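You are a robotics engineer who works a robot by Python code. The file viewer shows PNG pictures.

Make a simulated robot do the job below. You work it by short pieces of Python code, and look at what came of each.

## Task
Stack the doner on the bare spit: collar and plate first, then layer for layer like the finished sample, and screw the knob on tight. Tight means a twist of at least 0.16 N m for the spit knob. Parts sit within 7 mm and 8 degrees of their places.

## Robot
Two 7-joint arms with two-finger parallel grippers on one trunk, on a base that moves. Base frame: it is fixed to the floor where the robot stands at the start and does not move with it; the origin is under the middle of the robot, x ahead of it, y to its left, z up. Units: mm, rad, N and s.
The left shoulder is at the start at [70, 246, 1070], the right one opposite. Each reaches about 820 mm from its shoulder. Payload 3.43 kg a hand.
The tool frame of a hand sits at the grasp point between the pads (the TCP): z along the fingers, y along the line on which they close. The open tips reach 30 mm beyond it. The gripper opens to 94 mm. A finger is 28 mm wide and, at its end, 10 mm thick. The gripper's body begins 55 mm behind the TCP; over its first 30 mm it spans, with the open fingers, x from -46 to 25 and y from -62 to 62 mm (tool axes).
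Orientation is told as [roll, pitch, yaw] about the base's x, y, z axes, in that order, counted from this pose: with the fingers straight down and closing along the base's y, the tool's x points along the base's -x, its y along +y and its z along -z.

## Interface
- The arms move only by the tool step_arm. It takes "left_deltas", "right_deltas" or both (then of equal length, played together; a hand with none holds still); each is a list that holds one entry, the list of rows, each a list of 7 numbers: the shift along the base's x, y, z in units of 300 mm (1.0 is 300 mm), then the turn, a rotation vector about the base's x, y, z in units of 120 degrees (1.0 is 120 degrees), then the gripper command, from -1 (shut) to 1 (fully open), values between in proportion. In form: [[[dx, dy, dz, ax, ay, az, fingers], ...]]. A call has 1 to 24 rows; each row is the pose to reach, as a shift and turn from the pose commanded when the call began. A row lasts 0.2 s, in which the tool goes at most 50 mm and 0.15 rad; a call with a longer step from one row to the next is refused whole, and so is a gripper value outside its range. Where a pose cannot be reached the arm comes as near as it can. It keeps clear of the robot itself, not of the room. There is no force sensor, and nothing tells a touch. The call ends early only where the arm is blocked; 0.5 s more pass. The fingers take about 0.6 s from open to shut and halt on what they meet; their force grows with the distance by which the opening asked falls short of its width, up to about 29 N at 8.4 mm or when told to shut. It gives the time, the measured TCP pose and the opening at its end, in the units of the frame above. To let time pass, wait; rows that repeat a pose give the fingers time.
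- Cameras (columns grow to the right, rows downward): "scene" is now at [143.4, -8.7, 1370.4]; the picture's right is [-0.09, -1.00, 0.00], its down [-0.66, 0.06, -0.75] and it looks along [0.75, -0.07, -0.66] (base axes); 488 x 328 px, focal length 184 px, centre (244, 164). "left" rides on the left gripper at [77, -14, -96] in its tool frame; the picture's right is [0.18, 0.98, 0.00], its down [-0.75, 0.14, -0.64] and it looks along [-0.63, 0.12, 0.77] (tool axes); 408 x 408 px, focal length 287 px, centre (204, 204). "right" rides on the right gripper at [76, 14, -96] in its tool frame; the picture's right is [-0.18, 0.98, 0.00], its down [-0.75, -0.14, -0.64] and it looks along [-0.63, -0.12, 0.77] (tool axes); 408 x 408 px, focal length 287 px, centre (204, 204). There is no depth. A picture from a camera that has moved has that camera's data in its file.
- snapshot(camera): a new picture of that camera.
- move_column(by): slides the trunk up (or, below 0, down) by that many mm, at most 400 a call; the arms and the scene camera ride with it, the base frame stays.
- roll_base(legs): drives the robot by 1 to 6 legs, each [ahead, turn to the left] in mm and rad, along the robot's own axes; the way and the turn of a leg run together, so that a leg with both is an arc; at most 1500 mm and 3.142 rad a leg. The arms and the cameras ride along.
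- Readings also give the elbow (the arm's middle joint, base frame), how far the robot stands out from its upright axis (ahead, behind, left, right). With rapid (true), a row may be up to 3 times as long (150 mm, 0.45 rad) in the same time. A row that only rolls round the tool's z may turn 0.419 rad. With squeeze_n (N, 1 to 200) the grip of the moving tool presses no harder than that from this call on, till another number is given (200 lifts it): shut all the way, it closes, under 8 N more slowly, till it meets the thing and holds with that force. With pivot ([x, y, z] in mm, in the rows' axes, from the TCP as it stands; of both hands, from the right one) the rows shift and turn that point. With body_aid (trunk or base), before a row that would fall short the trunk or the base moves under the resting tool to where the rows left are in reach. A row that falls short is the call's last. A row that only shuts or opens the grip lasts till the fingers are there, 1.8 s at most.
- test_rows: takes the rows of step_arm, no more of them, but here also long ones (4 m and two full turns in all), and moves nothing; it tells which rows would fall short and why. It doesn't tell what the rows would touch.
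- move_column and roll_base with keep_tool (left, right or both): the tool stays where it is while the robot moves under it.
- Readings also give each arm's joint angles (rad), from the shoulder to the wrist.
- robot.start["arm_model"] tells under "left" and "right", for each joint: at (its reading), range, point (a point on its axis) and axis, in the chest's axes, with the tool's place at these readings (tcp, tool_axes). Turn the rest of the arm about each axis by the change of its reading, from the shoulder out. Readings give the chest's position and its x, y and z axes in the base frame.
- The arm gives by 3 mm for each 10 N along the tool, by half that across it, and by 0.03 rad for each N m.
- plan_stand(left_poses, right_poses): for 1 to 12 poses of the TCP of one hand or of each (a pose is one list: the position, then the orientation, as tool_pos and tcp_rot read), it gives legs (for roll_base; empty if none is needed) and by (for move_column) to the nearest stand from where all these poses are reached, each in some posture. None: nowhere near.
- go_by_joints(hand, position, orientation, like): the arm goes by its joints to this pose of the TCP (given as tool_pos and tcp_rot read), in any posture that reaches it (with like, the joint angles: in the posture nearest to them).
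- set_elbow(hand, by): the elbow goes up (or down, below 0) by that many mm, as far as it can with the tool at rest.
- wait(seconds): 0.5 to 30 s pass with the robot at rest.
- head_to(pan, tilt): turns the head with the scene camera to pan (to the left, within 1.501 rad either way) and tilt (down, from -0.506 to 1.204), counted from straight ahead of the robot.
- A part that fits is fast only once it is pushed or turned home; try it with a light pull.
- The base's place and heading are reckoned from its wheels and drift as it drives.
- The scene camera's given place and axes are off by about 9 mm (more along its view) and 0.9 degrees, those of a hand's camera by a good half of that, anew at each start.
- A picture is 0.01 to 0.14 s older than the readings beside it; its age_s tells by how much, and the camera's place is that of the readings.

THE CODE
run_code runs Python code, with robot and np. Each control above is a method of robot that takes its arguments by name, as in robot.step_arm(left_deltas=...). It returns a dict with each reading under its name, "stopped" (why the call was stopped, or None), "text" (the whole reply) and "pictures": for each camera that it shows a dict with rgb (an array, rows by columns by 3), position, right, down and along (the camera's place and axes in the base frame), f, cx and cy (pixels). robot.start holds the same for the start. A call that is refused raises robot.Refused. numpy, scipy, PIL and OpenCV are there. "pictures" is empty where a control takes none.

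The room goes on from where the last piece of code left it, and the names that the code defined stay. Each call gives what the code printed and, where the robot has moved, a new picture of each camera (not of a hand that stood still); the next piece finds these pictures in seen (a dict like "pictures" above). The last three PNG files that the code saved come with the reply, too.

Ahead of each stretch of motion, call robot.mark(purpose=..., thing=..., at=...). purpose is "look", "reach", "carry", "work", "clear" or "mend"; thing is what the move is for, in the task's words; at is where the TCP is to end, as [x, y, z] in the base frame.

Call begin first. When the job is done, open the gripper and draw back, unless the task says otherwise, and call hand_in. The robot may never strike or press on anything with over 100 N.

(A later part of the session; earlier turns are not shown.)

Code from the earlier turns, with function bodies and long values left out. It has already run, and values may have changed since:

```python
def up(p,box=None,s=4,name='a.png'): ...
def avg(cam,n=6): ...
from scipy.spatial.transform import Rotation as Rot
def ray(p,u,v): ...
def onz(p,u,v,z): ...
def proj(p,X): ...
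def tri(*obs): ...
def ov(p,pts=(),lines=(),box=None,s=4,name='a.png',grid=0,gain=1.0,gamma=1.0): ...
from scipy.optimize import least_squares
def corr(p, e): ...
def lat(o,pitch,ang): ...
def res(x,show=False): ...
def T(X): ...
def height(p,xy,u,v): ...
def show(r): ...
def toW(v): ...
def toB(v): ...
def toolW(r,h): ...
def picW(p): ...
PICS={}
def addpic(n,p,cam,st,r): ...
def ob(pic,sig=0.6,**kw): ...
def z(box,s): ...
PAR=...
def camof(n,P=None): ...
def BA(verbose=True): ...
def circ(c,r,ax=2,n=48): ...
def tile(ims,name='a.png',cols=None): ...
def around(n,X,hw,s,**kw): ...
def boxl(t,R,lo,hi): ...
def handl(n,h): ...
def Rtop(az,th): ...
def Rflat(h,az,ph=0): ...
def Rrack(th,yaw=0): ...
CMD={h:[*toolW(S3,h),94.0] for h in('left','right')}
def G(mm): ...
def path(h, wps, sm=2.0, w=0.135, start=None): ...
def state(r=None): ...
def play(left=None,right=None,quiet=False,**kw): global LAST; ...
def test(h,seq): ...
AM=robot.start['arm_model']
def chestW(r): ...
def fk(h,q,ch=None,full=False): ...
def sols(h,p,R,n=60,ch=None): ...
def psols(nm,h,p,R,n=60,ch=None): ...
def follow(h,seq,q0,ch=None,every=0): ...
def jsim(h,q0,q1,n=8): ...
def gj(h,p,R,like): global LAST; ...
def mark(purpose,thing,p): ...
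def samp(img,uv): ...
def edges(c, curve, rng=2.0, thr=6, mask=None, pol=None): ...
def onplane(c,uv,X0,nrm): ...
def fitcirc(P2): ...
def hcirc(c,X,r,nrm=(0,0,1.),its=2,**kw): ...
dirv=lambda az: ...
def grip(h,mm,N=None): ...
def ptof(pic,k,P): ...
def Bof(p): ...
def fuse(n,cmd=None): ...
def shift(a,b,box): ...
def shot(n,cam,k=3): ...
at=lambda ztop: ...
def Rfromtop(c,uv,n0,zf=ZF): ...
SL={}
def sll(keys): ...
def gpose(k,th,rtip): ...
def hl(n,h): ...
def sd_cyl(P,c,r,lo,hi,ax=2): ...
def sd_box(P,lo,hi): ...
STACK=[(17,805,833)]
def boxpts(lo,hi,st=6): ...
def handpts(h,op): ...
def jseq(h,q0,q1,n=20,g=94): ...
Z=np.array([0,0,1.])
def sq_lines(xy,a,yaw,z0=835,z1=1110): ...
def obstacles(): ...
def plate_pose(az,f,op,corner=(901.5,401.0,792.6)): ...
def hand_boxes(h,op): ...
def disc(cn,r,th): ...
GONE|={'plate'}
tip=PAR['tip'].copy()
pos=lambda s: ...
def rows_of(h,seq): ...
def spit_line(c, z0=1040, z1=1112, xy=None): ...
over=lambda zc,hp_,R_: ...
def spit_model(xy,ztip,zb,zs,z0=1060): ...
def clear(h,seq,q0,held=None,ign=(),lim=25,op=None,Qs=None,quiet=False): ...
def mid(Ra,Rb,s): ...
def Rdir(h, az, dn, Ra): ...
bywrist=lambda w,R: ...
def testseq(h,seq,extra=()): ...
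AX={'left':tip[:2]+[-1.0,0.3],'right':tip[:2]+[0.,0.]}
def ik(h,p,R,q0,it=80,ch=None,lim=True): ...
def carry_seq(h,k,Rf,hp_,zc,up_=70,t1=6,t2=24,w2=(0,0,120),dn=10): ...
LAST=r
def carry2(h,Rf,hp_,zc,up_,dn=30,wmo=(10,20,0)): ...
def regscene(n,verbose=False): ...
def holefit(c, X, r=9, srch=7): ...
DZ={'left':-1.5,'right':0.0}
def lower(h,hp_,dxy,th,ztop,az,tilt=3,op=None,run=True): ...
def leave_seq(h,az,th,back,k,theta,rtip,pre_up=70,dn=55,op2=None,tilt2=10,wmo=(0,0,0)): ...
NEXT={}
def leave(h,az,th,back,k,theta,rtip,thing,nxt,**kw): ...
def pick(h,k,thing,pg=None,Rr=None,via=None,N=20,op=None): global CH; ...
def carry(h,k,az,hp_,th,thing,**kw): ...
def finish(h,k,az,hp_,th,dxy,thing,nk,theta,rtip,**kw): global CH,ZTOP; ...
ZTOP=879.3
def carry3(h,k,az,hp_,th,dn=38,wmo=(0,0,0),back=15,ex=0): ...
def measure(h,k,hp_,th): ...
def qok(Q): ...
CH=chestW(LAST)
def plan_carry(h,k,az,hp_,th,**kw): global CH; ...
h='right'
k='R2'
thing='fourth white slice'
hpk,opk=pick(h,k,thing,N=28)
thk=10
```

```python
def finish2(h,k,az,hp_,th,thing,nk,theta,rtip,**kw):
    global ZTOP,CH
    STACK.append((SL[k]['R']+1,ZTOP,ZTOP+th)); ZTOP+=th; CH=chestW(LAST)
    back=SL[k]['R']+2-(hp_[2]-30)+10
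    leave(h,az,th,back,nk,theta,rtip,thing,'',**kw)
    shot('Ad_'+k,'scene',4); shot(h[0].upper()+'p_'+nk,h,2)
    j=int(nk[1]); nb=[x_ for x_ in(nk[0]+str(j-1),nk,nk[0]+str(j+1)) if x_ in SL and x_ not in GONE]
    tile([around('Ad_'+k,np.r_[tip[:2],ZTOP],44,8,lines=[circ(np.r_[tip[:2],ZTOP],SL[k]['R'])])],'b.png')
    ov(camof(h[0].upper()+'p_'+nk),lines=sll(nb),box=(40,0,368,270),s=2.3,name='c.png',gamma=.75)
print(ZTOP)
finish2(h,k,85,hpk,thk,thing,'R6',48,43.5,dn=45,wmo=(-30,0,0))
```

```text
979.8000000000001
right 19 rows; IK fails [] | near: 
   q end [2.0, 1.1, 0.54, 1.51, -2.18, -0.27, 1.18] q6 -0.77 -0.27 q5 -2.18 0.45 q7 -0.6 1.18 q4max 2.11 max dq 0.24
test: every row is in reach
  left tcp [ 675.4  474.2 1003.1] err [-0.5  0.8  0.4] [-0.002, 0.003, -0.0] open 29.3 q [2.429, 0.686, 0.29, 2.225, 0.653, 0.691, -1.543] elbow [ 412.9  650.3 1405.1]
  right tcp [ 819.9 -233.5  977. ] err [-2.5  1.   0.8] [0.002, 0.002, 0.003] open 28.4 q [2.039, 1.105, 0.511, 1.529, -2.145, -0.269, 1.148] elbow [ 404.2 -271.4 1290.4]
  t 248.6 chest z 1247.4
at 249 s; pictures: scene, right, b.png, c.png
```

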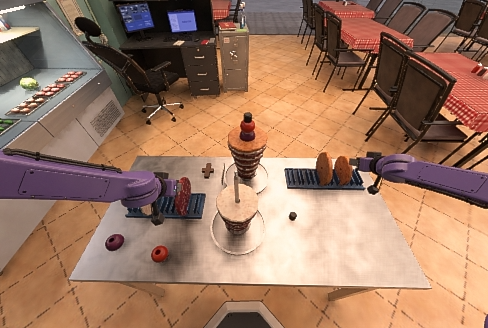

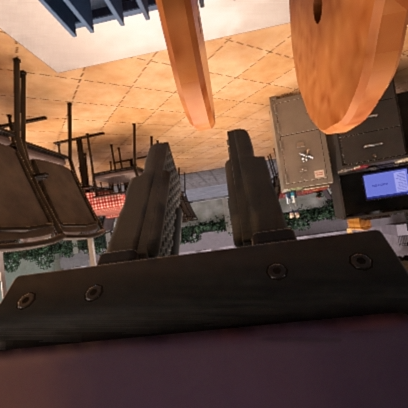

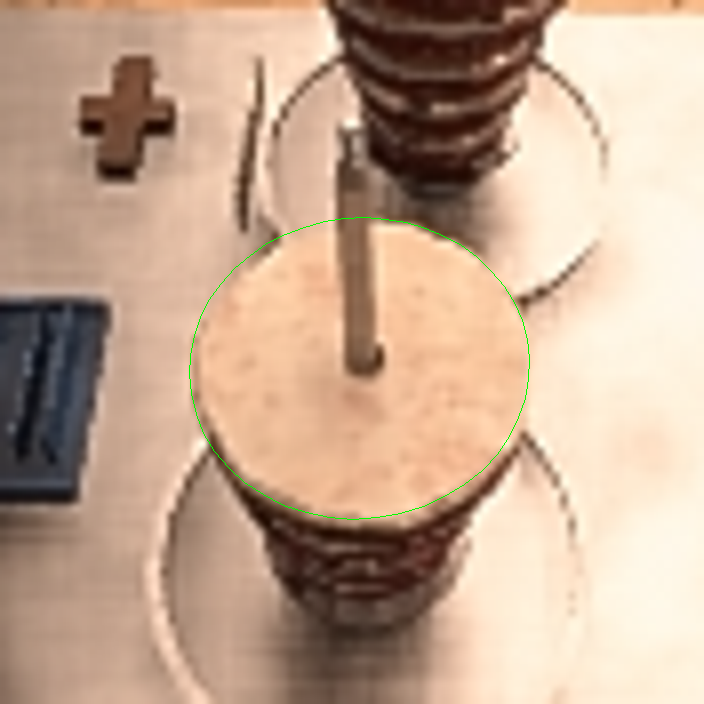

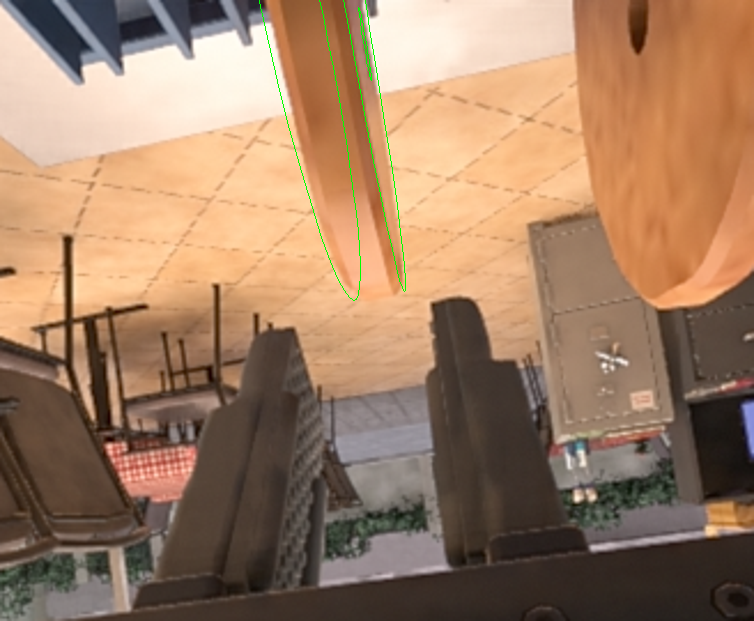

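```python
h='right';k='R6';thing='fourth orange slice'
hpk,opk=pick(h,k,thing,N=28)
thk=16.1
assert 14.8<opk<16.6
dxy=carry(h,k,85,hpk,thk,thing)
```

```text
right 6 rows; IK fails [] | near: 
   q end [1.63, 1.1, 0.83, 1.39, -2.49, -0.23, 1.37] q6 -0.26 -0.23 q5 -2.49 -2.19 q7 1.18 1.37 q4max 1.51 max dq 0.12
test: every row is in reach
  left tcp [ 675.3  474.2 1003.1] err [-0.6  0.8  0.4] [-0.002, 0.003, -0.0] open 29.3 q [2.429, 0.686, 0.29, 2.225, 0.653, 0.691, -1.543] elbow [ 412.9  650.3 1405.1]
  right tcp [ 822.8 -235.1  907.4] err [ 0.4 -0.6  1.2] [0.003, -0.0, 0.003] open 15.9 q [1.625, 1.1, 0.84, 1.388, -2.473, -0.23, 1.354] elbow [ 411.9 -269.3 1236.9]
  t 250.9 chest z 1247.4
in hand [ 0.3 -0.3 73.7] opening 15.9
[(np.float64(0.51), 8, 0, 0), (np.float64(0.45), 14, 0, 0), (np.float64(0.45), 22, 0, 0), (np.float64(0.44), 30, 0, 0), (np.float64(0.46), 38, 0, 12)]
right 20 rows; IK fails [] | near: spit-held 15@15
   q end [1.53, 1.15, 1.38, 2.11, 0.35, -0.6, -0.22] q6 -0.6 -0.24 q5 -2.45 0.35 q7 -0.22 1.34 q4max 2.12 max dq 0.24
test: every row is in reach
  left tcp [ 675.6  474.2 1002.9] err [-0.2  0.8  0.2] [-0.002, 0.003, -0.0] open 29.3 q [2.412, 0.688, 0.295, 2.222, 0.632, 0.696, -1.532] elbow [ 417.5  647.8 1403.6]
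  right tcp [ 626.6  175.3 1170.5] err [-0.4  0.1 -0.1] [-0.001, -0.001, 0.001] open 15.9 q [1.522, 1.148, 1.379, 2.11, 0.354, -0.602, -0.237] elbow [ 409.5 -273.1 1242.5]
  t 255.4 chest z 1252.5
  reg 8 [0.2 0.  1.3]
  hole grid [-1.2  0.4] edge [-1.   0.4] r 8.2 n 37 score 7.7
  hole [-1.   0.4] hand err [-0.5 -0.1  0.4] spit t -0.3 -> shift [ 0.8 -0.8] tilt 0.12
at 255 s; pictures: scene, right, a.png
```

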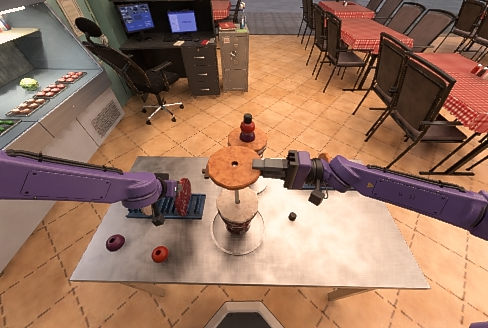

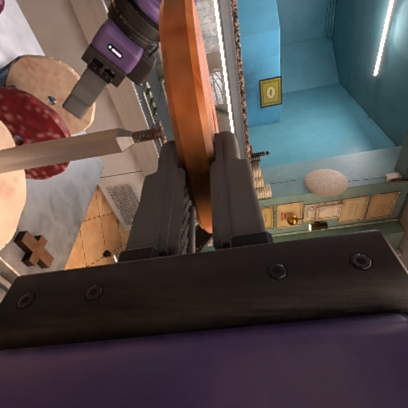

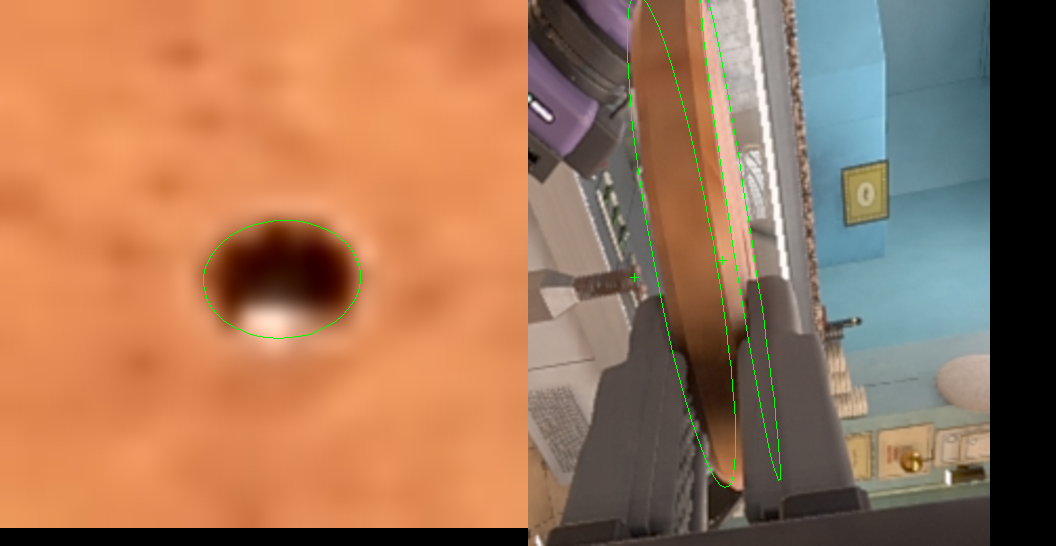

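```python
finish(h,k,85,hpk,thk,dxy,thing,'R4',45,52,dn=45,wmo=(-30,0,0))
```

```text
right 13 rows; IK fails [] | near: stack-finger 5@12, stack-tip 9@12
   q end [1.19, 1.01, 1.35, 1.88, 0.41, -0.7, -0.55] q6 -0.7 -0.61 q5 0.36 0.41 q7 -0.55 -0.25 q4max 2.1 max dq 0.04
release mid z 1014.9
  left tcp [ 675.6  474.1 1003. ] err [-0.3  0.7  0.3] [-0.002, 0.003, -0.0] open 29.3 q [2.423, 0.688, 0.291, 2.224, 0.642, 0.693, -1.538] elbow [ 417.1  650.  1405.1]
  right tcp [ 626.1  174.6 1019.9] err [-1.7  0.2  1.2] [0.001, -0.0, 0.004] open 15.9 q [1.196, 1.014, 1.358, 1.887, 0.398, -0.7, -0.541] elbow [ 424.5 -247.8 1179.2]
  t 258.4 chest z 1250.1
right 18 rows; IK fails [] | near: 
   q end [2.09, 0.97, 0.52, 1.69, -2.19, -0.49, 1.47] q6 -0.75 -0.45 q5 -2.19 0.4 q7 -0.54 1.47 q4max 2.16 max dq 0.25
test: every row is in reach
  left tcp [ 675.5  474.3 1003. ] err [-0.4  0.9  0.3] [-0.002, 0.003, -0.0] open 29.3 q [2.409, 0.689, 0.295, 2.22, 0.627, 0.696, -1.529] elbow [ 416.4  646.7 1404.4]
  right tcp [ 818.6 -143.5  994. ] err [-1.2 -1.   0.5] [0.003, 0.001, 0.003] open 28.3 q [2.035, 1.011, 0.604, 1.691, -2.169, -0.525, 1.415] elbow [ 425.2 -255.9 1304.3]
  t 263.1 chest z 1251.6
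at 263 s; pictures: scene, right, b.png, c.png
```

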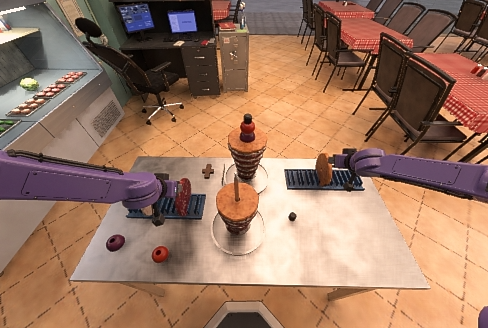

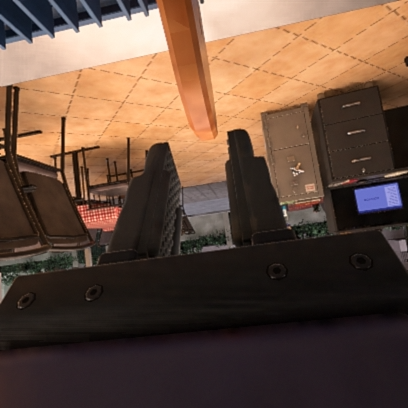

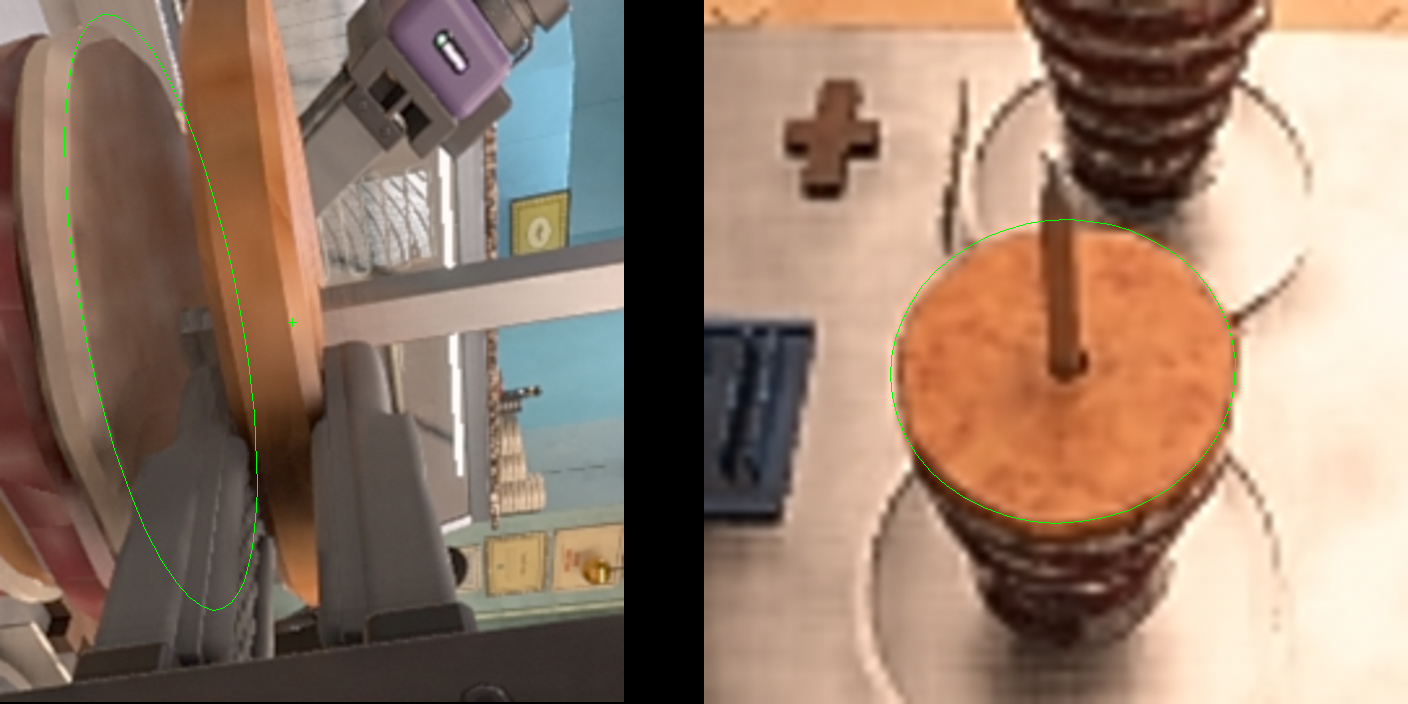

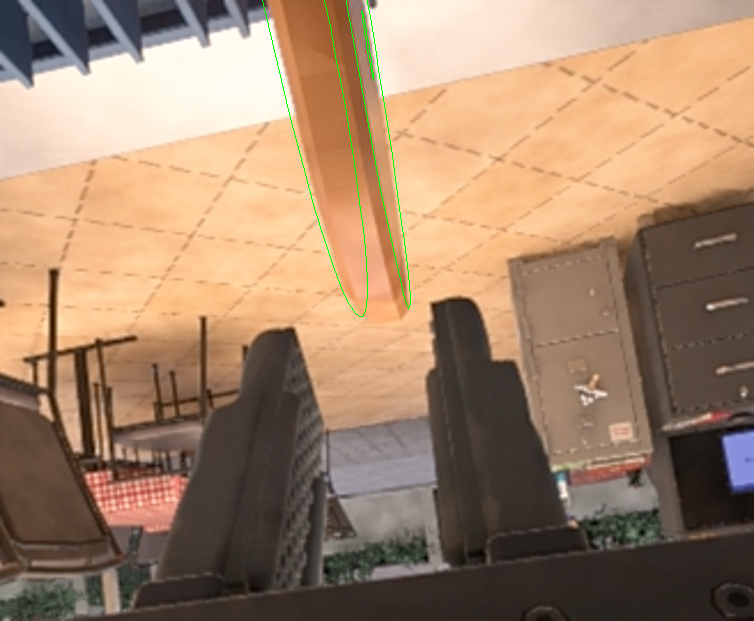

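```python
h='left';k='L2';thing='fifth red slice'
print(np.linalg.norm(NEXT[h][1]-SL[k]['c'])-30, ZTOP)
hpk,opk=pick(h,k,thing,N=29)
thk=16.1
assert 14.6<opk<16.6
dxy=carry(h,k,-77,hpk,thk,thing)
```

```text
51.999999999999986 1005.9000000000001
left 6 rows; IK fails [] | near: 
   q end [2.13, 0.7, 0.37, 2.12, 0.35, 0.76, -1.39] q6 0.71 0.76 q5 0.35 0.6 q7 -1.51 -1.39 q4max 2.21 max dq 0.08
test: every row is in reach
  left tcp [675.1 473.6 934.2] err [-0.8  0.2  1.5] [0.001, -0.0, -0.001] open 15.4 q [2.136, 0.705, 0.372, 2.121, 0.367, 0.757, -1.4] elbow [ 449.   652.1 1347.8]
  right tcp [ 818.5 -143.5  994.1] err [-1.3 -1.   0.6] [0.001, -0.001, 0.0] open 28.3 q [2.044, 1.012, 0.6, 1.695, -2.161, -0.531, 1.408] elbow [ 421.2 -258.6 1302.9]
  t 265.3 chest z 1250.2
in hand [ 0.6  0.4 82.9] opening 15.4
[(np.float64(0.5), 8, 1, 12), (np.float64(0.4), 14, 1, 24), (np.float64(0.45), 22, 1, 36), (np.float64(0.49), 30, 1, 36), (np.float64(9.59), 38, 0, 48)]
left 19 rows; IK fails [] | near: spit-held 16@13
   q end [2.23, 1.19, 0.6, 2.21, 0.85, -0.71, -0.6] q6 -0.71 0.76 q5 0.31 0.85 q7 -1.51 -0.6 q4max 2.31 max dq 0.19
test: every row is in reach
  left tcp [ 613.7  331.1 1168.8] err [-0.3  1.4 -1.8] [0.006, 0.003, -0.001] open 15.4 q [2.194, 1.21, 0.639, 2.204, 0.792, -0.693, -0.564] elbow [ 353.5  737.3 1300.7]
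  right tcp [ 818.8 -143.6  993.8] err [-1.  -1.1  0.3] [0.001, -0.001, 0.002] open 28.3 q [2.042, 1.012, 0.602, 1.695, -2.162, -0.531, 1.41] elbow [ 421.2 -258.6 1302.9]
  t 269.8 chest z 1250.4
  reg 9 [ 0.3 -0.1 -0. ]
  hole grid [-2.9  2.3] edge [-1.8  2.2] r 8.4 n 40 score 6.1
  hole [-1.8  2.2] hand err [-0.2  0.5 -0.5] spit t -0.3 -> shift [ 1.9 -2.1] tilt 0.39
at 270 s; pictures: scene, left, a.png
```

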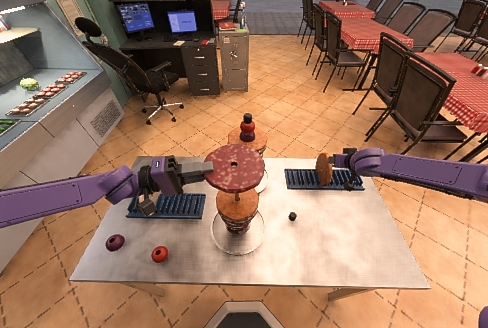

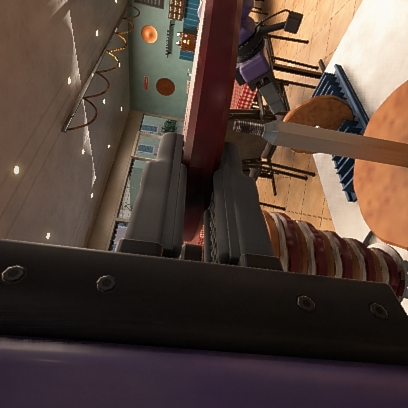

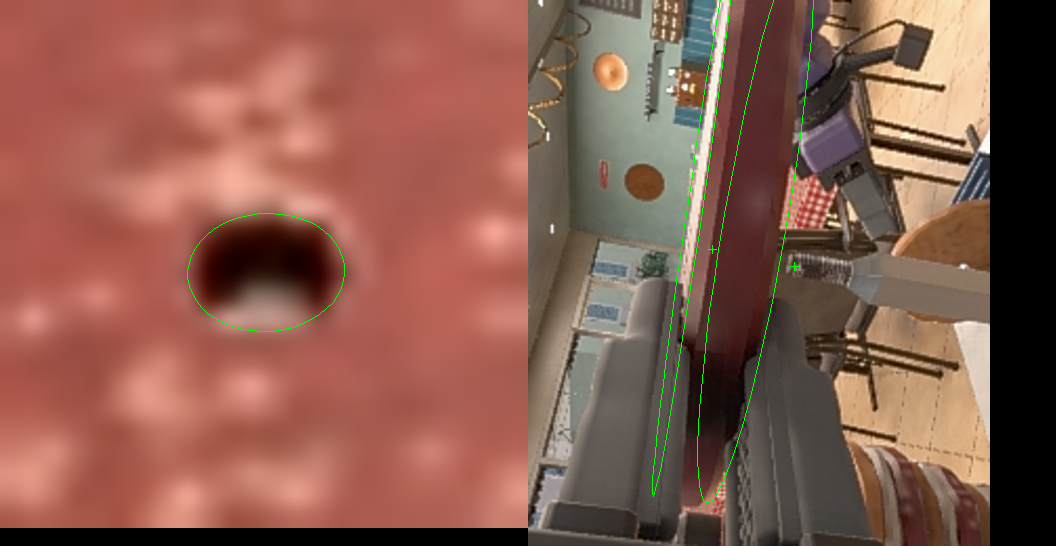

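```python
finish(h,k,-77,hpk,thk,np.array([1.3,-1.8]),thing,'L5',35,53,dn=45,wmo=(0,0,15))
```

```text
left 12 rows; IK fails [] | near: stack-tip 10@11, stack-finger 10@11
   q end [1.76, 1.05, 0.72, 2.01, 0.95, -0.81, -0.91] q6 -0.81 -0.69 q5 0.81 0.95 q7 -0.91 -0.58 q4max 2.2 max dq 0.05
release mid z 1032.0
  left tcp [ 614.8  329.4 1036.6] err [-0.6  1.6  0.2] [-0.002, -0.0, -0.004] open 15.4 q [1.794, 1.04, 0.681, 2.018, 0.983, -0.819, -0.916] elbow [ 404.1  713.1 1261.3]
  right tcp [ 818.6 -143.6  993.9] err [-1.2 -1.1  0.4] [0.001, -0.001, 0.002] open 28.3 q [2.056, 1.014, 0.597, 1.7, -2.145, -0.534, 1.398] elbow [ 420.7 -256.9 1302.7]
  t 272.6 chest z 1247.3
left 17 rows; IK fails [] | near: 
   q end [2.68, 0.77, -0.16, 2.11, 0.74, 0.29, -1.65] q6 -0.85 0.29 q5 0.35 1.09 q7 -1.65 -0.4 q4max 2.3 max dq 0.58
test: every row is in reach
  left tcp [ 677.2  612.6 1003.7] err [ 0.7  1.2 -0.8] [-0.002, 0.003, -0.001] open 23.6 q [2.642, 0.681, -0.182, 2.1, 0.517, 0.216, -1.335] elbow [ 375.   659.4 1433.7]
  right tcp [ 818.5 -143.8  994. ] err [-1.3 -1.3  0.5] [0.001, -0.002, 0.0] open 28.3 q [2.046, 1.012, 0.6, 1.695, -2.159, -0.531, 1.408] elbow [ 423.5 -258.9 1305.4]
  t 277.2 chest z 1249.6
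at 277 s; pictures: scene, left, b.png, c.png
```

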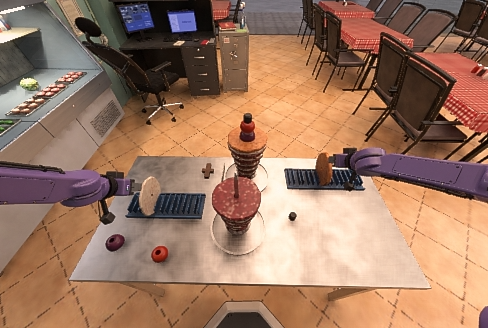

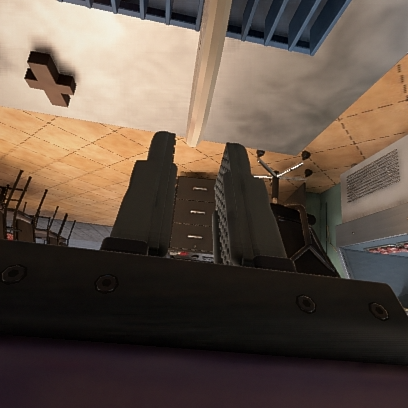

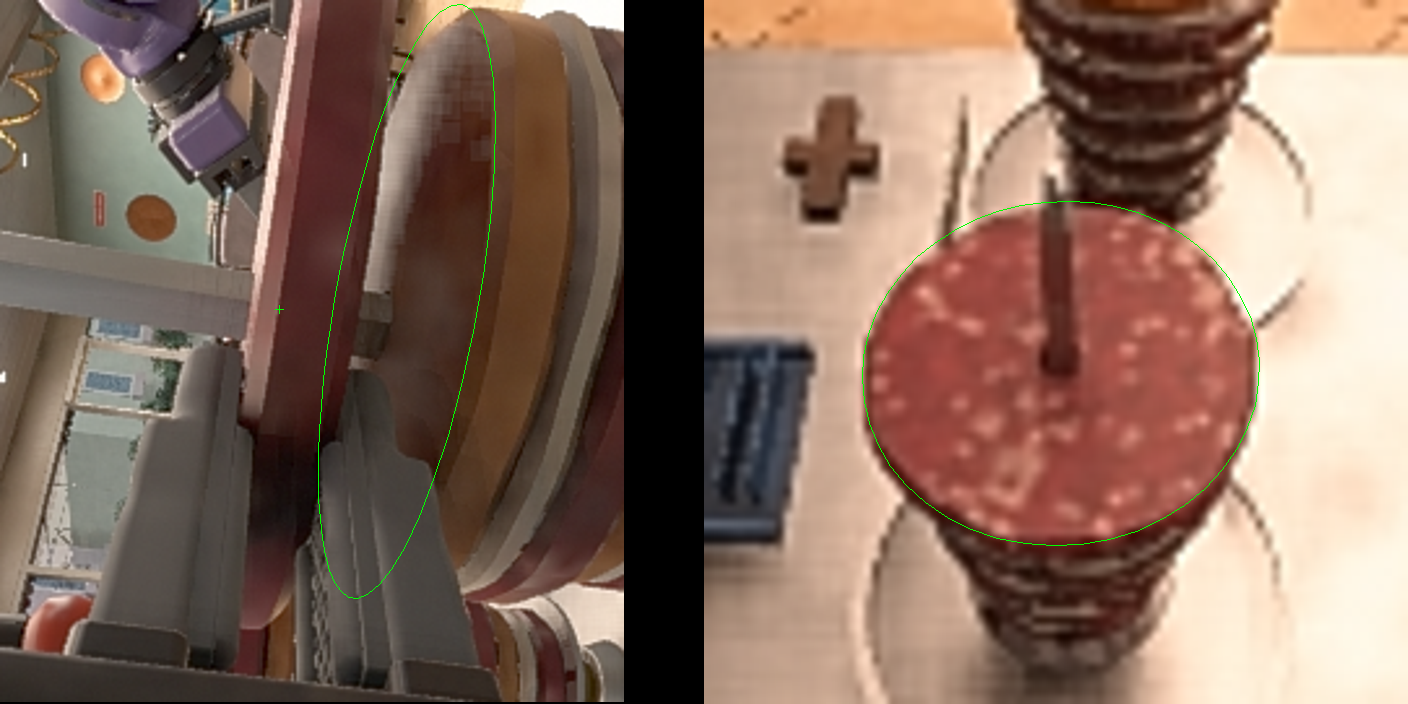

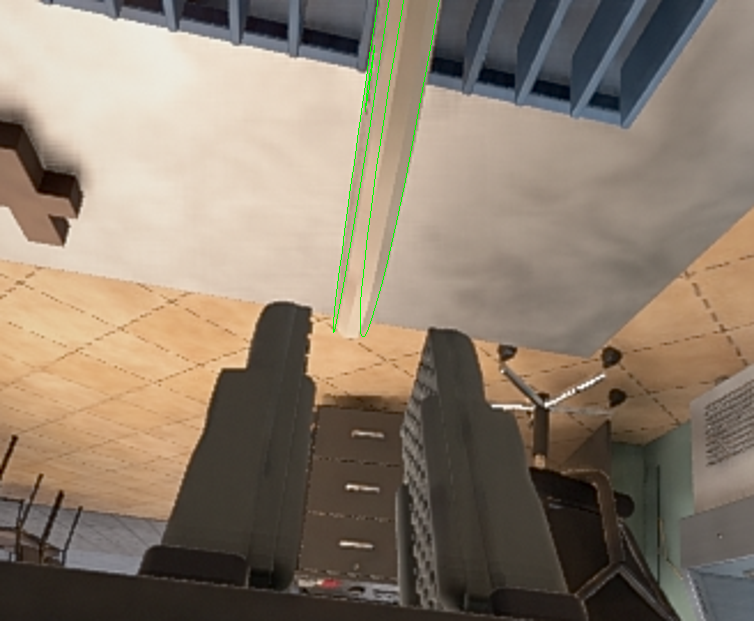

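```python
h='left';k='L5';thing='fifth white slice'
hpk,opk=pick(h,k,thing,N=29)
thk=10
assert 8.2<opk<10.5
dxy=carry(h,k,-77,hpk,thk,thing)
```

```text
left 6 rows; IK fails [] | near: 
   q end [2.38, 0.88, -0.01, 2.01, 0.32, 0.37, -1.38] q6 0.24 0.37 q5 0.32 0.5 q7 -1.38 -1.34 q4max 2.1 max dq 0.08
test: every row is in reach
  left tcp [675.  613.9 934.3] err [-1.5  2.5 -0.2] [0.0, 0.002, -0.001] open 9.4 q [2.389, 0.894, -0.021, 2.009, 0.34, 0.368, -1.417] elbow [ 387.8  695.8 1361.6]
  right tcp [ 818.3 -143.7  994.2] err [-1.5 -1.2  0.7] [0.001, -0.001, 0.001] open 28.3 q [2.044, 1.012, 0.602, 1.695, -2.161, -0.531, 1.41] elbow [ 423.5 -258.9 1305.4]
  t 280.0 chest z 1250.4
in hand [-0.7 -1.3 83.5] opening 9.4
[(np.float64(9.73), 8, 0, 12), (np.float64(0.41), 14, 0, 12), (np.float64(0.34), 22, 0, 12), (np.float64(0.34), 30, 0, 12), (np.float64(0.36), 38, 0, 36)]
left 18 rows; IK fails [] | near: spit-held 15@13
   q end [2.38, 1.04, 0.4, 2.2, 1.11, -0.82, -0.75] q6 -0.82 0.37 q5 0.35 1.11 q7 -1.41 -0.75 q4max 2.21 max dq 0.14
test: every row is in reach
  left tcp [ 614.2  330.9 1167.3] err [ 1.5  0.8 -0.2] [0.005, 0.002, -0.002] open 9.4 q [2.382, 1.061, 0.396, 2.204, 1.082, -0.815, -0.728] elbow [ 365.1  719.9 1340.6]
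  right tcp [ 818.8 -143.6  993.8] err [-1.1 -1.2  0.3] [0.001, 0.0, 0.001] open 28.3 q [2.042, 1.012, 0.602, 1.695, -2.162, -0.531, 1.41] elbow [ 423.5 -258.9 1305.4]
  t 284.3 chest z 1250.7
  reg 9 [ 0.1 -0.3 -0.2]
  hole grid [-0.5 -0.9] edge [-0.7 -0.6] r 8.5 n 45 score 8.8
  hole [-0.7 -0.6] hand err [0.7 0.4 0.1] spit t -0.3 -> shift [1.5 0.6] tilt 0.26
at 284 s; pictures: scene, left, a.png
```

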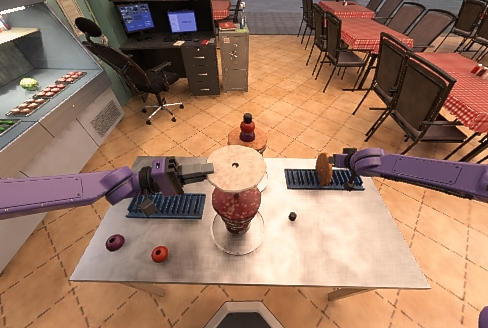

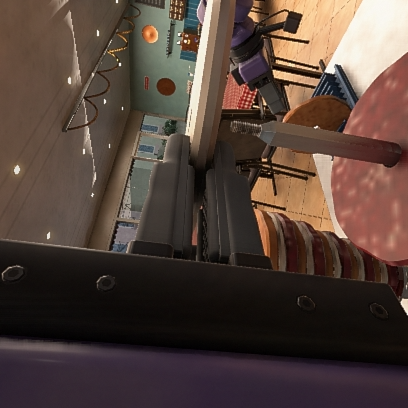

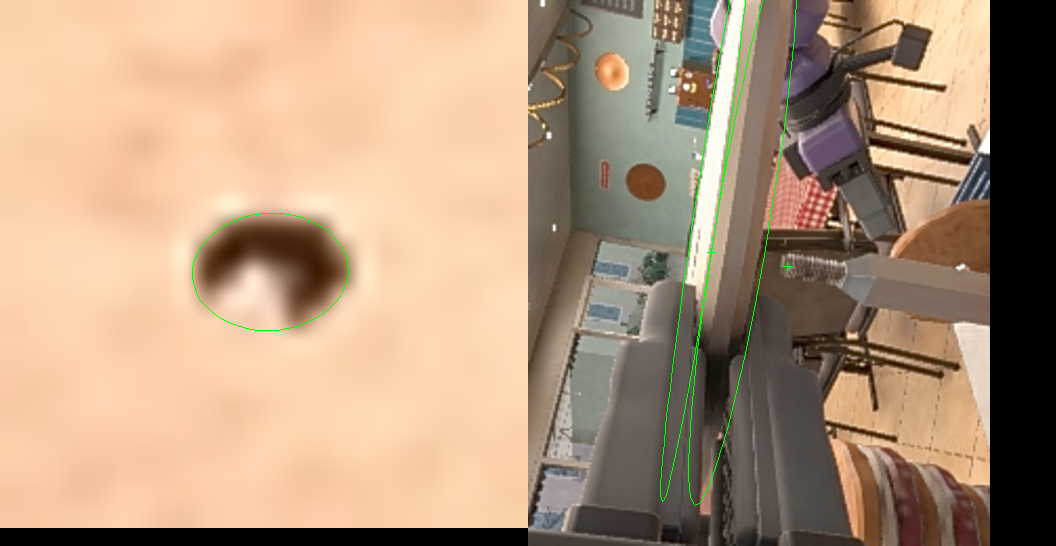

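```python
shot('A30','scene',12)
c=regscene('A30')
ims=[around(c,PAR['onh'],16,12,gamma=.7),around(c,PAR['tomh'],16,12,gamma=.7),around(c,np.array([888,215,1100.]),20,9.6,gamma=.7)]
tile(ims,'a.png')
# hand pictures that show them
out=[]
for n,d in PICS.items():
    if d['cam']=='scene': continue
    cc=camof(n)
    for nm,X in (('on',PAR['onh']),('tom',PAR['tomh']),('stop',np.array([888,215,1100.])),('knob',PAR['knobc'])):
        v=X-cc['position']
        if v@cc['along']>30:
            u=proj(cc,X)
            if 10<u[0]<398 and 10<u[1]<235: out.append((nm,round(np.linalg.norm(v)),n,u.round().tolist(),(v/np.linalg.norm(v)).round(2).tolist()))
for o in sorted(out): print(o)
```

```text
reg 9 [ 0.1 -0.3 -0.2]
('knob', 285, 'R4', [151.0, 201.0], [-0.08, 0.44, -0.89])
('knob', 399, 'L25', [248.0, 54.0], [0.38, -0.9, -0.23])
('knob', 404, 'L19', [236.0, 70.0], [0.43, -0.88, -0.2])
('knob', 404, 'L20', [236.0, 70.0], [0.43, -0.88, -0.21])
('knob', 417, 'Ll_L1', [291.0, 62.0], [0.36, -0.86, -0.35])
('knob', 420, 'Ll_L6', [301.0, 63.0], [0.36, -0.85, -0.38])
('knob', 437, 'Ll_L3', [309.0, 63.0], [0.35, -0.84, -0.41])
('knob', 449, 'Ll_L7', [328.0, 66.0], [0.35, -0.82, -0.45])
('knob', 492, 'Ll_L2', [362.0, 71.0], [0.32, -0.78, -0.53])
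('knob', 561, 'R3', [215.0, 147.0], [0.48, -0.04, -0.88])
('knob', 589, 'R0', [220.0, 231.0], [0.69, 0.19, -0.7])
('knob', 647, 'R1', [219.0, 206.0], [0.63, 0.17, -0.76])
('on', 673, 'L1', [295.0, 219.0], [0.38, 0.6, -0.7])
('on', 690, 'R9', [230.0, 12.0], [-0.15, 0.77, -0.62])
('on', 716, 'R8', [232.0, 29.0], [-0.14, 0.74, -0.66])
('on', 781, 'R7', [229.0, 26.0], [-0.14, 0.75, -0.65])
('tom', 484, 'L0', [242.0, 195.0], [0.44, 0.44, -0.78])
('tom', 548, 'L1', [237.0, 169.0], [0.39, 0.38, -0.84])
('tom', 555, 'R9', [190.0, 89.0], [-0.26, 0.6, -0.75])
('tom', 586, 'R8', [196.0, 103.0], [-0.24, 0.57, -0.78])
('tom', 649, 'R7', [196.0, 92.0], [-0.24, 0.6, -0.76])
at 284 s; pictures: a.png
```

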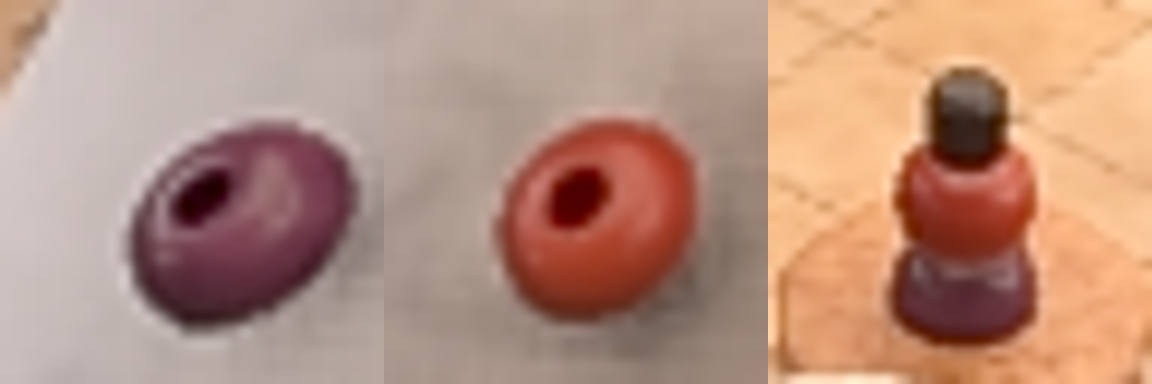

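```python
ims=[around(n,PAR['onh']-[0,0,12],22,7,gamma=.7) for n in('L1','R9','R8','R7')]
tile(ims,'a.png')
ims=[around(n,PAR['tomh']-[0,0,18],24,6,gamma=.7) for n in('L0','L1','R9','R8')]
tile(ims,'b.png')
out=[]
for n,d in PICS.items():
    if d['cam']=='scene': continue
    cc=camof(n)
    for nm,X in (('on',PAR['onh']),('tom',PAR['tomh']),('stop',np.array([888,215,1080.]))):
        v=X-cc['position']
        if v@cc['along']>30:
            u=proj(cc,X)
            if 0<u[0]<408 and 0<u[1]<300: out.append((nm,round(np.linalg.norm(v)),n,u.round().tolist(),(v/np.linalg.norm(v)).round(2).tolist()))
for o in sorted(out): print(o)
```

```text
('on', 620, 'L0', [306.0, 246.0], [0.41, 0.65, -0.63])
('on', 673, 'L1', [295.0, 219.0], [0.38, 0.6, -0.7])
('on', 690, 'R9', [230.0, 12.0], [-0.15, 0.77, -0.62])
('on', 716, 'R8', [232.0, 29.0], [-0.14, 0.74, -0.66])
('on', 781, 'R7', [229.0, 26.0], [-0.14, 0.75, -0.65])
('stop', 412, 'L24', [231.0, 277.0], [0.88, -0.4, -0.25])
('stop', 413, 'Lh_L1', [229.0, 278.0], [0.89, -0.4, -0.24])
('stop', 416, 'Lh_L6', [232.0, 277.0], [0.88, -0.4, -0.25])
('stop', 416, 'Ll_L7', [85.0, 257.0], [0.88, -0.42, 0.21])
('stop', 417, 'Ll_L2', [132.0, 252.0], [0.89, -0.46, 0.06])
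('stop', 417, 'Ll_L6', [45.0, 263.0], [0.87, -0.39, 0.31])
('stop', 418, 'Lh_L7', [231.0, 272.0], [0.88, -0.42, -0.25])
('stop', 420, 'L18', [180.0, 281.0], [0.92, -0.38, -0.08])
('stop', 420, 'Lh_L3', [230.0, 270.0], [0.87, -0.42, -0.24])
('stop', 420, 'Ll_L3', [62.0, 256.0], [0.87, -0.41, 0.26])
('stop', 422, 'L17', [201.0, 282.0], [0.91, -0.38, -0.15])
('stop', 422, 'Ll_L1', [35.0, 261.0], [0.86, -0.39, 0.33])
('stop', 430, 'L16', [227.0, 286.0], [0.9, -0.37, -0.23])
('stop', 430, 'Lh_L2', [229.0, 260.0], [0.86, -0.45, -0.24])
('stop', 430, 'Lh_L5', [228.0, 260.0], [0.86, -0.45, -0.23])
('tom', 484, 'L0', [242.0, 195.0], [0.44, 0.44, -0.78])
('tom', 548, 'L1', [237.0, 169.0], [0.39, 0.38, -0.84])
('tom', 555, 'R9', [190.0, 89.0], [-0.26, 0.6, -0.75])
('tom', 586, 'R8', [196.0, 103.0], [-0.24, 0.57, -0.78])
('tom', 649, 'R7', [196.0, 92.0], [-0.24, 0.6, -0.76])
at 284 s; pictures: a.png, b.png
```

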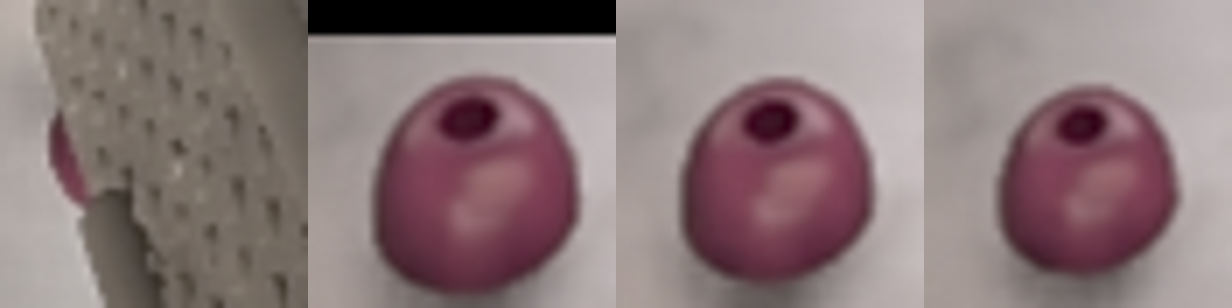

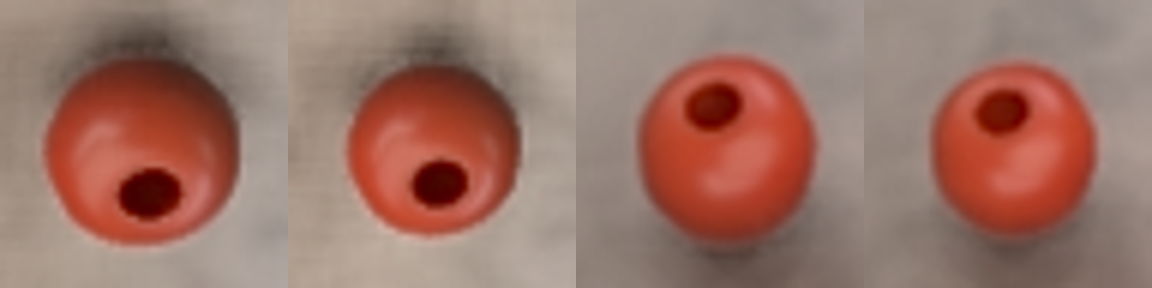

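```python
from scipy.spatial import ConvexHull
def outline(c,xy,prof,n=48):
    P=np.vstack([circ(np.r_[xy,z_],r_,2,n) for r_,z_ in prof]); U=proj(c,P); H=ConvexHull(U); return P[H.vertices],U[H.vertices],H
def on_prof(x):   # R, H, z of widest, top radius
    R_,H_,z0,rt=x; zs=np.linspace(0,H_,14); b=(H_-z0)/np.sqrt(1-(rt/R_)**2)
    return [(R_*np.sqrt(max(1-((z_-z0)/b)**2,0.01)),779.7+z_) for z_ in zs]
def sil(c,X,kind,rmax=24):
    # outline points by colour along rays
    u0=proj(c,X); out=[]; rgb=np.asarray(c['rgb'],float)
    for a in np.linspace(0,2*np.pi,48,endpoint=False):
        rs=np.arange(3,rmax,.1); U=u0+np.outer(rs,[np.cos(a),np.sin(a)]); v=samp(rgb,U); f=(v[:,0]-v[:,1])/(v[:,0]+v[:,1]+20)
        bg=np.median(f[-25:]); i=np.where(f>bg+0.07)[0]
        if not len(i): continue
        j=i[-1]; g=v[:,1]; lo=max(j-15,0); hi=min(j+15,len(rs)-1); gg=np.gradient(g)[lo:hi]; k_=lo+int(np.argmax(gg)); out.append(U[k_])
    return np.array(out)
def fitobj(X,names,x0,prof,fix=None):
    obs=[]
    for n in names:
        c=camof(n) if n!='A30' else cA30; rm=c['f']*44/((X-c['position'])@c['along'])*(1.25 if n[0]=='A' else 1.05); obs.append((c,sil(c,X,0,rm)))
    def f(x):
        r=[]
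        for i,(c,U) in enumerate(obs):
            _,_,H=outline(c,x[:2],prof(x[2:6])); d=((U+x[6+2*i:8+2*i])@H.equations[:,:2].T+H.equations[:,2]).max(1); r.append(d/.3)
        r.append(x[6:]/.5); r.append([(x[5]-x0[3])/1.5]); return np.concatenate(r)
    s=least_squares(f,np.r_[X[:2],x0,np.zeros(2*len(obs))],loss='soft_l1'); print(s.x.round(1),np.abs(s.fun).mean().round(2))
    ims=[]
    for c,U in obs:
        P=outline(c,s.x[:2],prof(s.x[2:6]))[0]; ims.append(around(c,X,22,6,gamma=.7,lines=[np.vstack([P,P[:1]]),circ(np.r_[s.x[:2],779.7+s.x[3]],9)]))
    return s.x[:6],ims
cA30=c
xo,ims=fitobj(PAR['onh']-[0,0,16],['R9','R8','R7','A30','A0','A3'],[30,30,1,10],on_prof)
xt,ims2=fitobj(PAR['tomh']-[0,0,21],['L0','L1','R9','R8','A30','A0'],[28,42,21,12],on_prof)
tile(ims+ims2,'a.png',6)
```

```text
[563.8 724.9  31.4  33.1   0.3  10.3  -0.   -0.1  -0.1  -0.1   0.2  -0.    0.1  -0.1  -0.7   0.4   0.3  -0.4] 0.92
[519.9 531.   28.   46.7  22.7  11.1   0.1  -0.7  -0.6  -0.9  -0.1  -0.4  -0.2  -0.3   0.1  -0.4  -0.2  -0.3] 0.77
at 284 s; pictures: a.png
```

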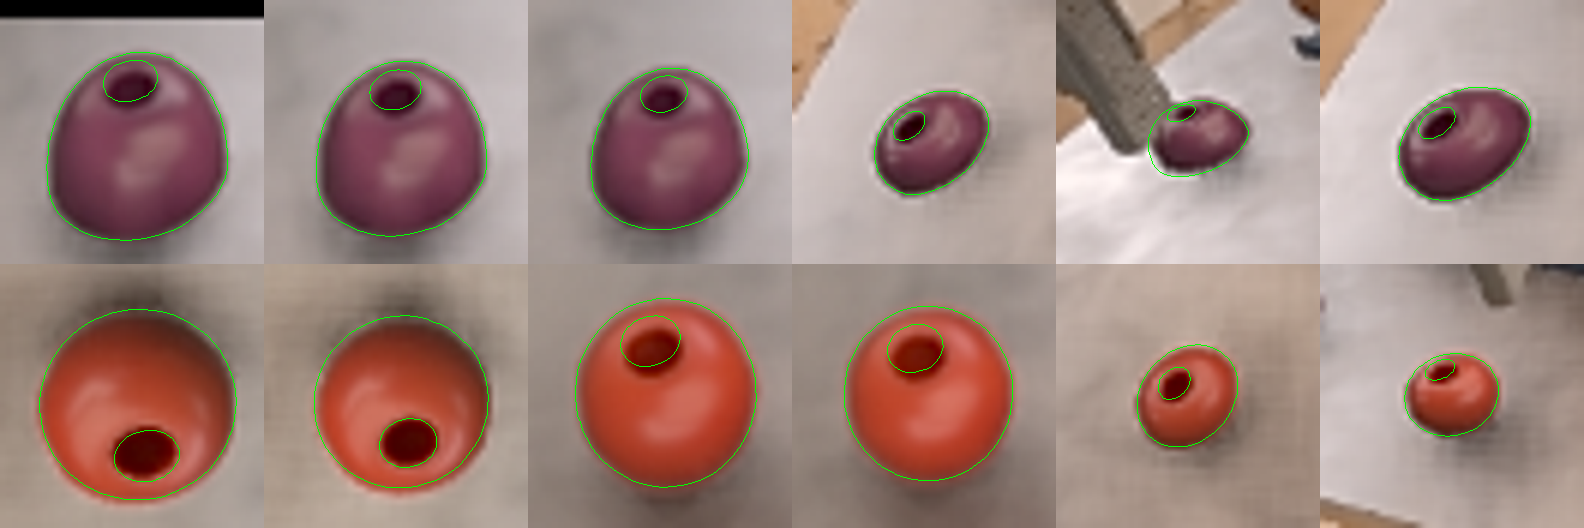

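```python
ON=np.array([563.7,724.9,779.7]); TO=np.array([519.8,530.9,779.7]); HON=32; HTO=45
Rund=lambda az,th:Rrack(th,az)
CH=chestW(LAST)
def base_in_hand(R,ax=9,low=2.0):
    # the object's base centre in tool axes: its axis passes ax mm off the pad's middle at the tip, lowest pad corner `low` over the base
    s=-np.sign(R[2,0]); up=R.T@Z; P=np.array([s*ax,0,30.]); C=np.array([s*14,0,30.])
    return P-up*((P-C)@up+low)
def at_base(B,R,b): return np.array(B,float)-R@b
q0=np.array(LAST['left_joint angles']); p0,R0_,_=CMD['left']
def rough(h,q,poses):
    Q=[q]; p,R=fk(h,q)
    for p1,R1 in poses:
        n=int(max(np.linalg.norm(p1-p)/40,Rot.from_matrix(R1@R.T).magnitude()/.13))+1
        for s in np.linspace(0,1,n+1)[1:]:
            q,ok=ik(h,p+(p1-p)*s,mid(R,R1,s),q)
            if not ok: return None
            Q.append(q)
        p,R=p1,R1
    return np.array(Q)
for fam,F in(('und',Rund),('top',Rtop)):
  for azp in(-90,-60,-30,0,30):
    th=38; Rp=F(azp,th); b=base_in_hand(Rp); pg=at_base(ON,Rp,b)
    Q1=rough('left',q0,[(np.array([600,400,1060.]),Rflat('left',-77,15)),(pg+[0,0,80],Rp),(pg,Rp)])
    if Q1 is None: print(fam,azp,'pick fails'); continue
    for azs in(-50,-75,-95):
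        Rs=F(azs,th); ph=at_base(np.r_[tip[:2],1162],Rs,b); pl=at_base(np.r_[tip[:2],1048],Rs,b)
        Q2=rough('left',Q1[-1],[(pg+[0,0,80],Rp),(ph+[-10,120,0],Rs),(ph,Rs)])
        Q3=None if Q2 is None else rough('left',Q2[-1],[(pl,Rs)])
        if Q3 is None: print(fam,azp,azs,'fails'); continue
        print(fam,azp,azs,len(Q1),len(Q2),'pick',Q1[-1].round(2).tolist(),'hover',Q2[-1].round(2).tolist(),'dq',np.abs(np.diff(Q1,axis=0)).max().round(2),np.abs(np.diff(Q2,axis=0)).max().round(2))
print(np.array(AM['left']['range']).round(2).tolist())
```

```text
und -90 -50 fails
und -90 -75 fails
und -90 -95 22 19 pick [1.53, 1.07, 0.4, 1.01, 0.35, -1.32, -2.18] hover [2.6, 0.42, 0.62, 1.87, 0.28, -0.95, -1.09] dq 0.19 0.27
und -60 -50 fails
und -60 -75 fails
und -60 -95 20 19 pick [1.73, 1.33, 0.35, 1.32, 0.22, -0.88, -2.01] hover [2.66, 0.33, 0.54, 1.87, 0.44, -0.96, -1.2] dq 0.47 0.56
und -30 -50 fails
und -30 -75 fails
und -30 -95 19 19 pick [2.62, 1.51, -0.46, 1.61, 0.14, -0.36, -1.92] hover [2.75, 0.17, 0.4, 1.87, 0.74, -1.02, -1.39] dq 0.29 0.35
und 0 -50 fails
und 0 -75 fails
und 0 -95 19 21 pick [2.0, 0.9, -0.32, 1.83, 2.4, -0.74, -2.97] hover [2.85, -0.18, 0.18, 1.87, 1.27, -1.27, -1.61] dq 0.83 0.14
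und 30 -50 fails
und 30 -75 fails
und 30 -95 20 24 pick [2.01, 1.43, 0.11, 1.95, -0.21, 0.81, -1.22] hover [2.85, -0.15, 0.2, 1.87, -2.6, 1.25, 0.86] dq 1.1 0.55
top -90 -50 fails
top -90 -75 fails
top -90 -95 21 19 pick [1.6, 0.8, -0.12, 1.02, 0.97, -1.4, 0.74] hover [2.84, -0.1, 0.22, 1.87, 1.16, -1.21, 1.57] dq 0.15 0.2
top -60 -50 fails
top -60 -75 fails
top -60 -95 23 20 pick [1.81, 0.94, -0.18, 1.32, 1.05, -1.03, 0.74] hover [2.83, -0.09, 0.23, 1.87, 1.15, -1.2, 1.57] dq 0.15 0.15
top -30 -50 fails
top -30 -75 fails
top -30 -95 25 19 pick [2.09, 1.16, -0.24, 1.61, 1.2, -0.56, 0.57] hover [2.83, -0.07, 0.25, 1.87, 1.11, -1.18, 1.58] dq 0.17 0.26
top 0 -50 fails
top 0 -75 fails
top 0 -95 28 20 pick [2.51, 1.42, -0.44, 1.83, 2.54, -0.31, -0.71] hover [2.82, -0.04, 0.26, 1.87, 1.07, -1.16, 1.6] dq 0.15 0.4
top 30 pick fails
[[-1.15, 2.97], [-0.4, 2.57], [-2.57, 2.57], [0.03, 2.51], [-2.86, 2.86], [-2.86, 2.86], [-3.0, 3.0]]
at 284 s; pictures: none, as the robot has not moved
```

```python
THO=40
Ron=Rtop(-60,THO); bon=base_in_hand(Ron,9,1.5); pon=at_base(ON-[0,0,DZ['left']],Ron,bon); print('base in hand',bon,'grasp',pon)
seqL=lower('left',hpk,np.array([1.0,0.5]),10,ZTOP,-77,run=False)
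Qa=clear('left',seqL,LAST['left_joint angles'],quiet=True)
def out_seq(h,az,th,back,p0,R0_,wps,tilt2=10):
    op=th+8; Rb=Rflat(h,az,tilt2); R1=Rflat(h,az,20); p1=p0-back*dirv(az); p2=p1-30*dirv(az)+[0,0,12]
    return path(h,[(p0-(back-12)*dirv(az),None,op,9),(p1,Rb,op,12),(p2,R1,op,30)]+wps,w=.145,start=(p0,R0_,op))
back=SL['L5']['R']+2-(hpk[2]-30)+10
STACK.append((80,ZTOP,ZTOP+10))
sq=out_seq('left',-77,10,back,seqL[-1][0],seqL[-1][1],[(pon+[0,-30,130],mid(Rflat('left',-77,20),Ron,.88),84),(pon+[0,0,75],Ron,84)])
Qb=clear('left',sq,Qa[-1],lim=30)
STACK.pop()
sq2=path('left',[(pon,Ron,84,14)],start=sq[-1]); Qc=clear('left',sq2,Qb[-1],lim=20)
for azs in(-80,-85,-90,-95,-100):
    Rs=Rtop(azs,THO); ph=at_base(np.r_[AX['left'],1162],Rs,bon); pl=at_base(np.r_[AX['left'],1049],Rs,bon)
    sq3=path('left',[(pon+[0,0,50],None,0,25),(ph+[-15,130,5],Rs,0),(ph,Rs,0,30),(pl,Rs,0,14)],start=(pon,Ron,0)); print(azs); Qd=clear('left',sq3,Qc[-1],lim=20,op=62,ign=('onion','table')); print('   q1 max',Qd[:,0].max().round(2),'q2 min',Qd[:,1].min().round(2))
```

```text
base in hand [-12.    0.   33.6] grasp [557.5 735.6 814.7]
left 11 rows; IK fails [] | near: stack-finger 7@10, stack-tip 10@10
   q end [1.96, 0.95, 0.5, 2.04, 1.17, -0.91, -0.98] q6 -0.91 -0.81 q5 1.09 1.17 q7 -0.98 -0.74 q4max 2.2 max dq 0.05
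release mid z 1045.1
left 20 rows; IK fails [] | near: stack-tip -4@2, stack-finger 3@0
   q end [2.17, 0.89, -0.46, 1.5, 1.05, -1.1, 0.79] q6 -1.1 -0.79 q5 0.88 1.17 q7 -0.98 0.79 q4max 2.15 max dq 0.2
left 8 rows; IK fails [] | near: table-tip 3@7, onion-tip 10@6, onion-finger 17@7
   q end [1.79, 0.96, -0.16, 1.3, 1.07, -1.08, 0.75] q6 -1.1 -1.08 q5 1.05 1.07 q7 0.75 0.79 q4max 1.5 max dq 0.07
-80
left 28 rows; IK fails [14, 15, 16, 17, 18, 19] | near: 
   q end [2.7, -0.37, 0.12, 2.06, 1.73, -1.04, 1.15] q6 -1.53 -0.96 q5 1.02 1.73 q7 0.75 1.51 q4max 2.17 max dq 0.31
   q1 max 2.94 q2 min -0.37
-85
left 28 rows; IK fails [16, 17] | near: 
   q end [2.67, -0.37, 0.1, 2.02, 1.69, -1.1, 1.15] q6 -1.48 -0.98 q5 1.02 1.69 q7 0.75 1.49 q4max 2.13 max dq 0.21
   q1 max 2.94 q2 min -0.37
-90
left 28 rows; IK fails [] | near: 
   q end [2.6, -0.08, 0.23, 1.97, 1.26, -0.88, 1.19] q6 -1.27 -0.88 q5 1.0 1.26 q7 0.75 1.53 q4max 2.1 max dq 0.14
   q1 max 2.92 q2 min -0.08
-95
left 28 rows; IK fails [] | near: 
   q end [2.57, -0.08, 0.22, 1.92, 1.22, -0.95, 1.2] q6 -1.33 -0.95 q5 0.99 1.22 q7 0.75 1.52 q4max 2.07 max dq 0.14
   q1 max 2.89 q2 min -0.08
-100
left 28 rows; IK fails [] | near: 
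   q end [2.54, -0.09, 0.22, 1.87, 1.18, -1.02, 1.21] q6 -1.39 -1.02 q5 0.97 1.18 q7 0.75 1.51 q4max 2.04 max dq 0.14
   q1 max 2.86 q2 min -0.09
at 284 s; pictures: none, as the robot has not moved
```

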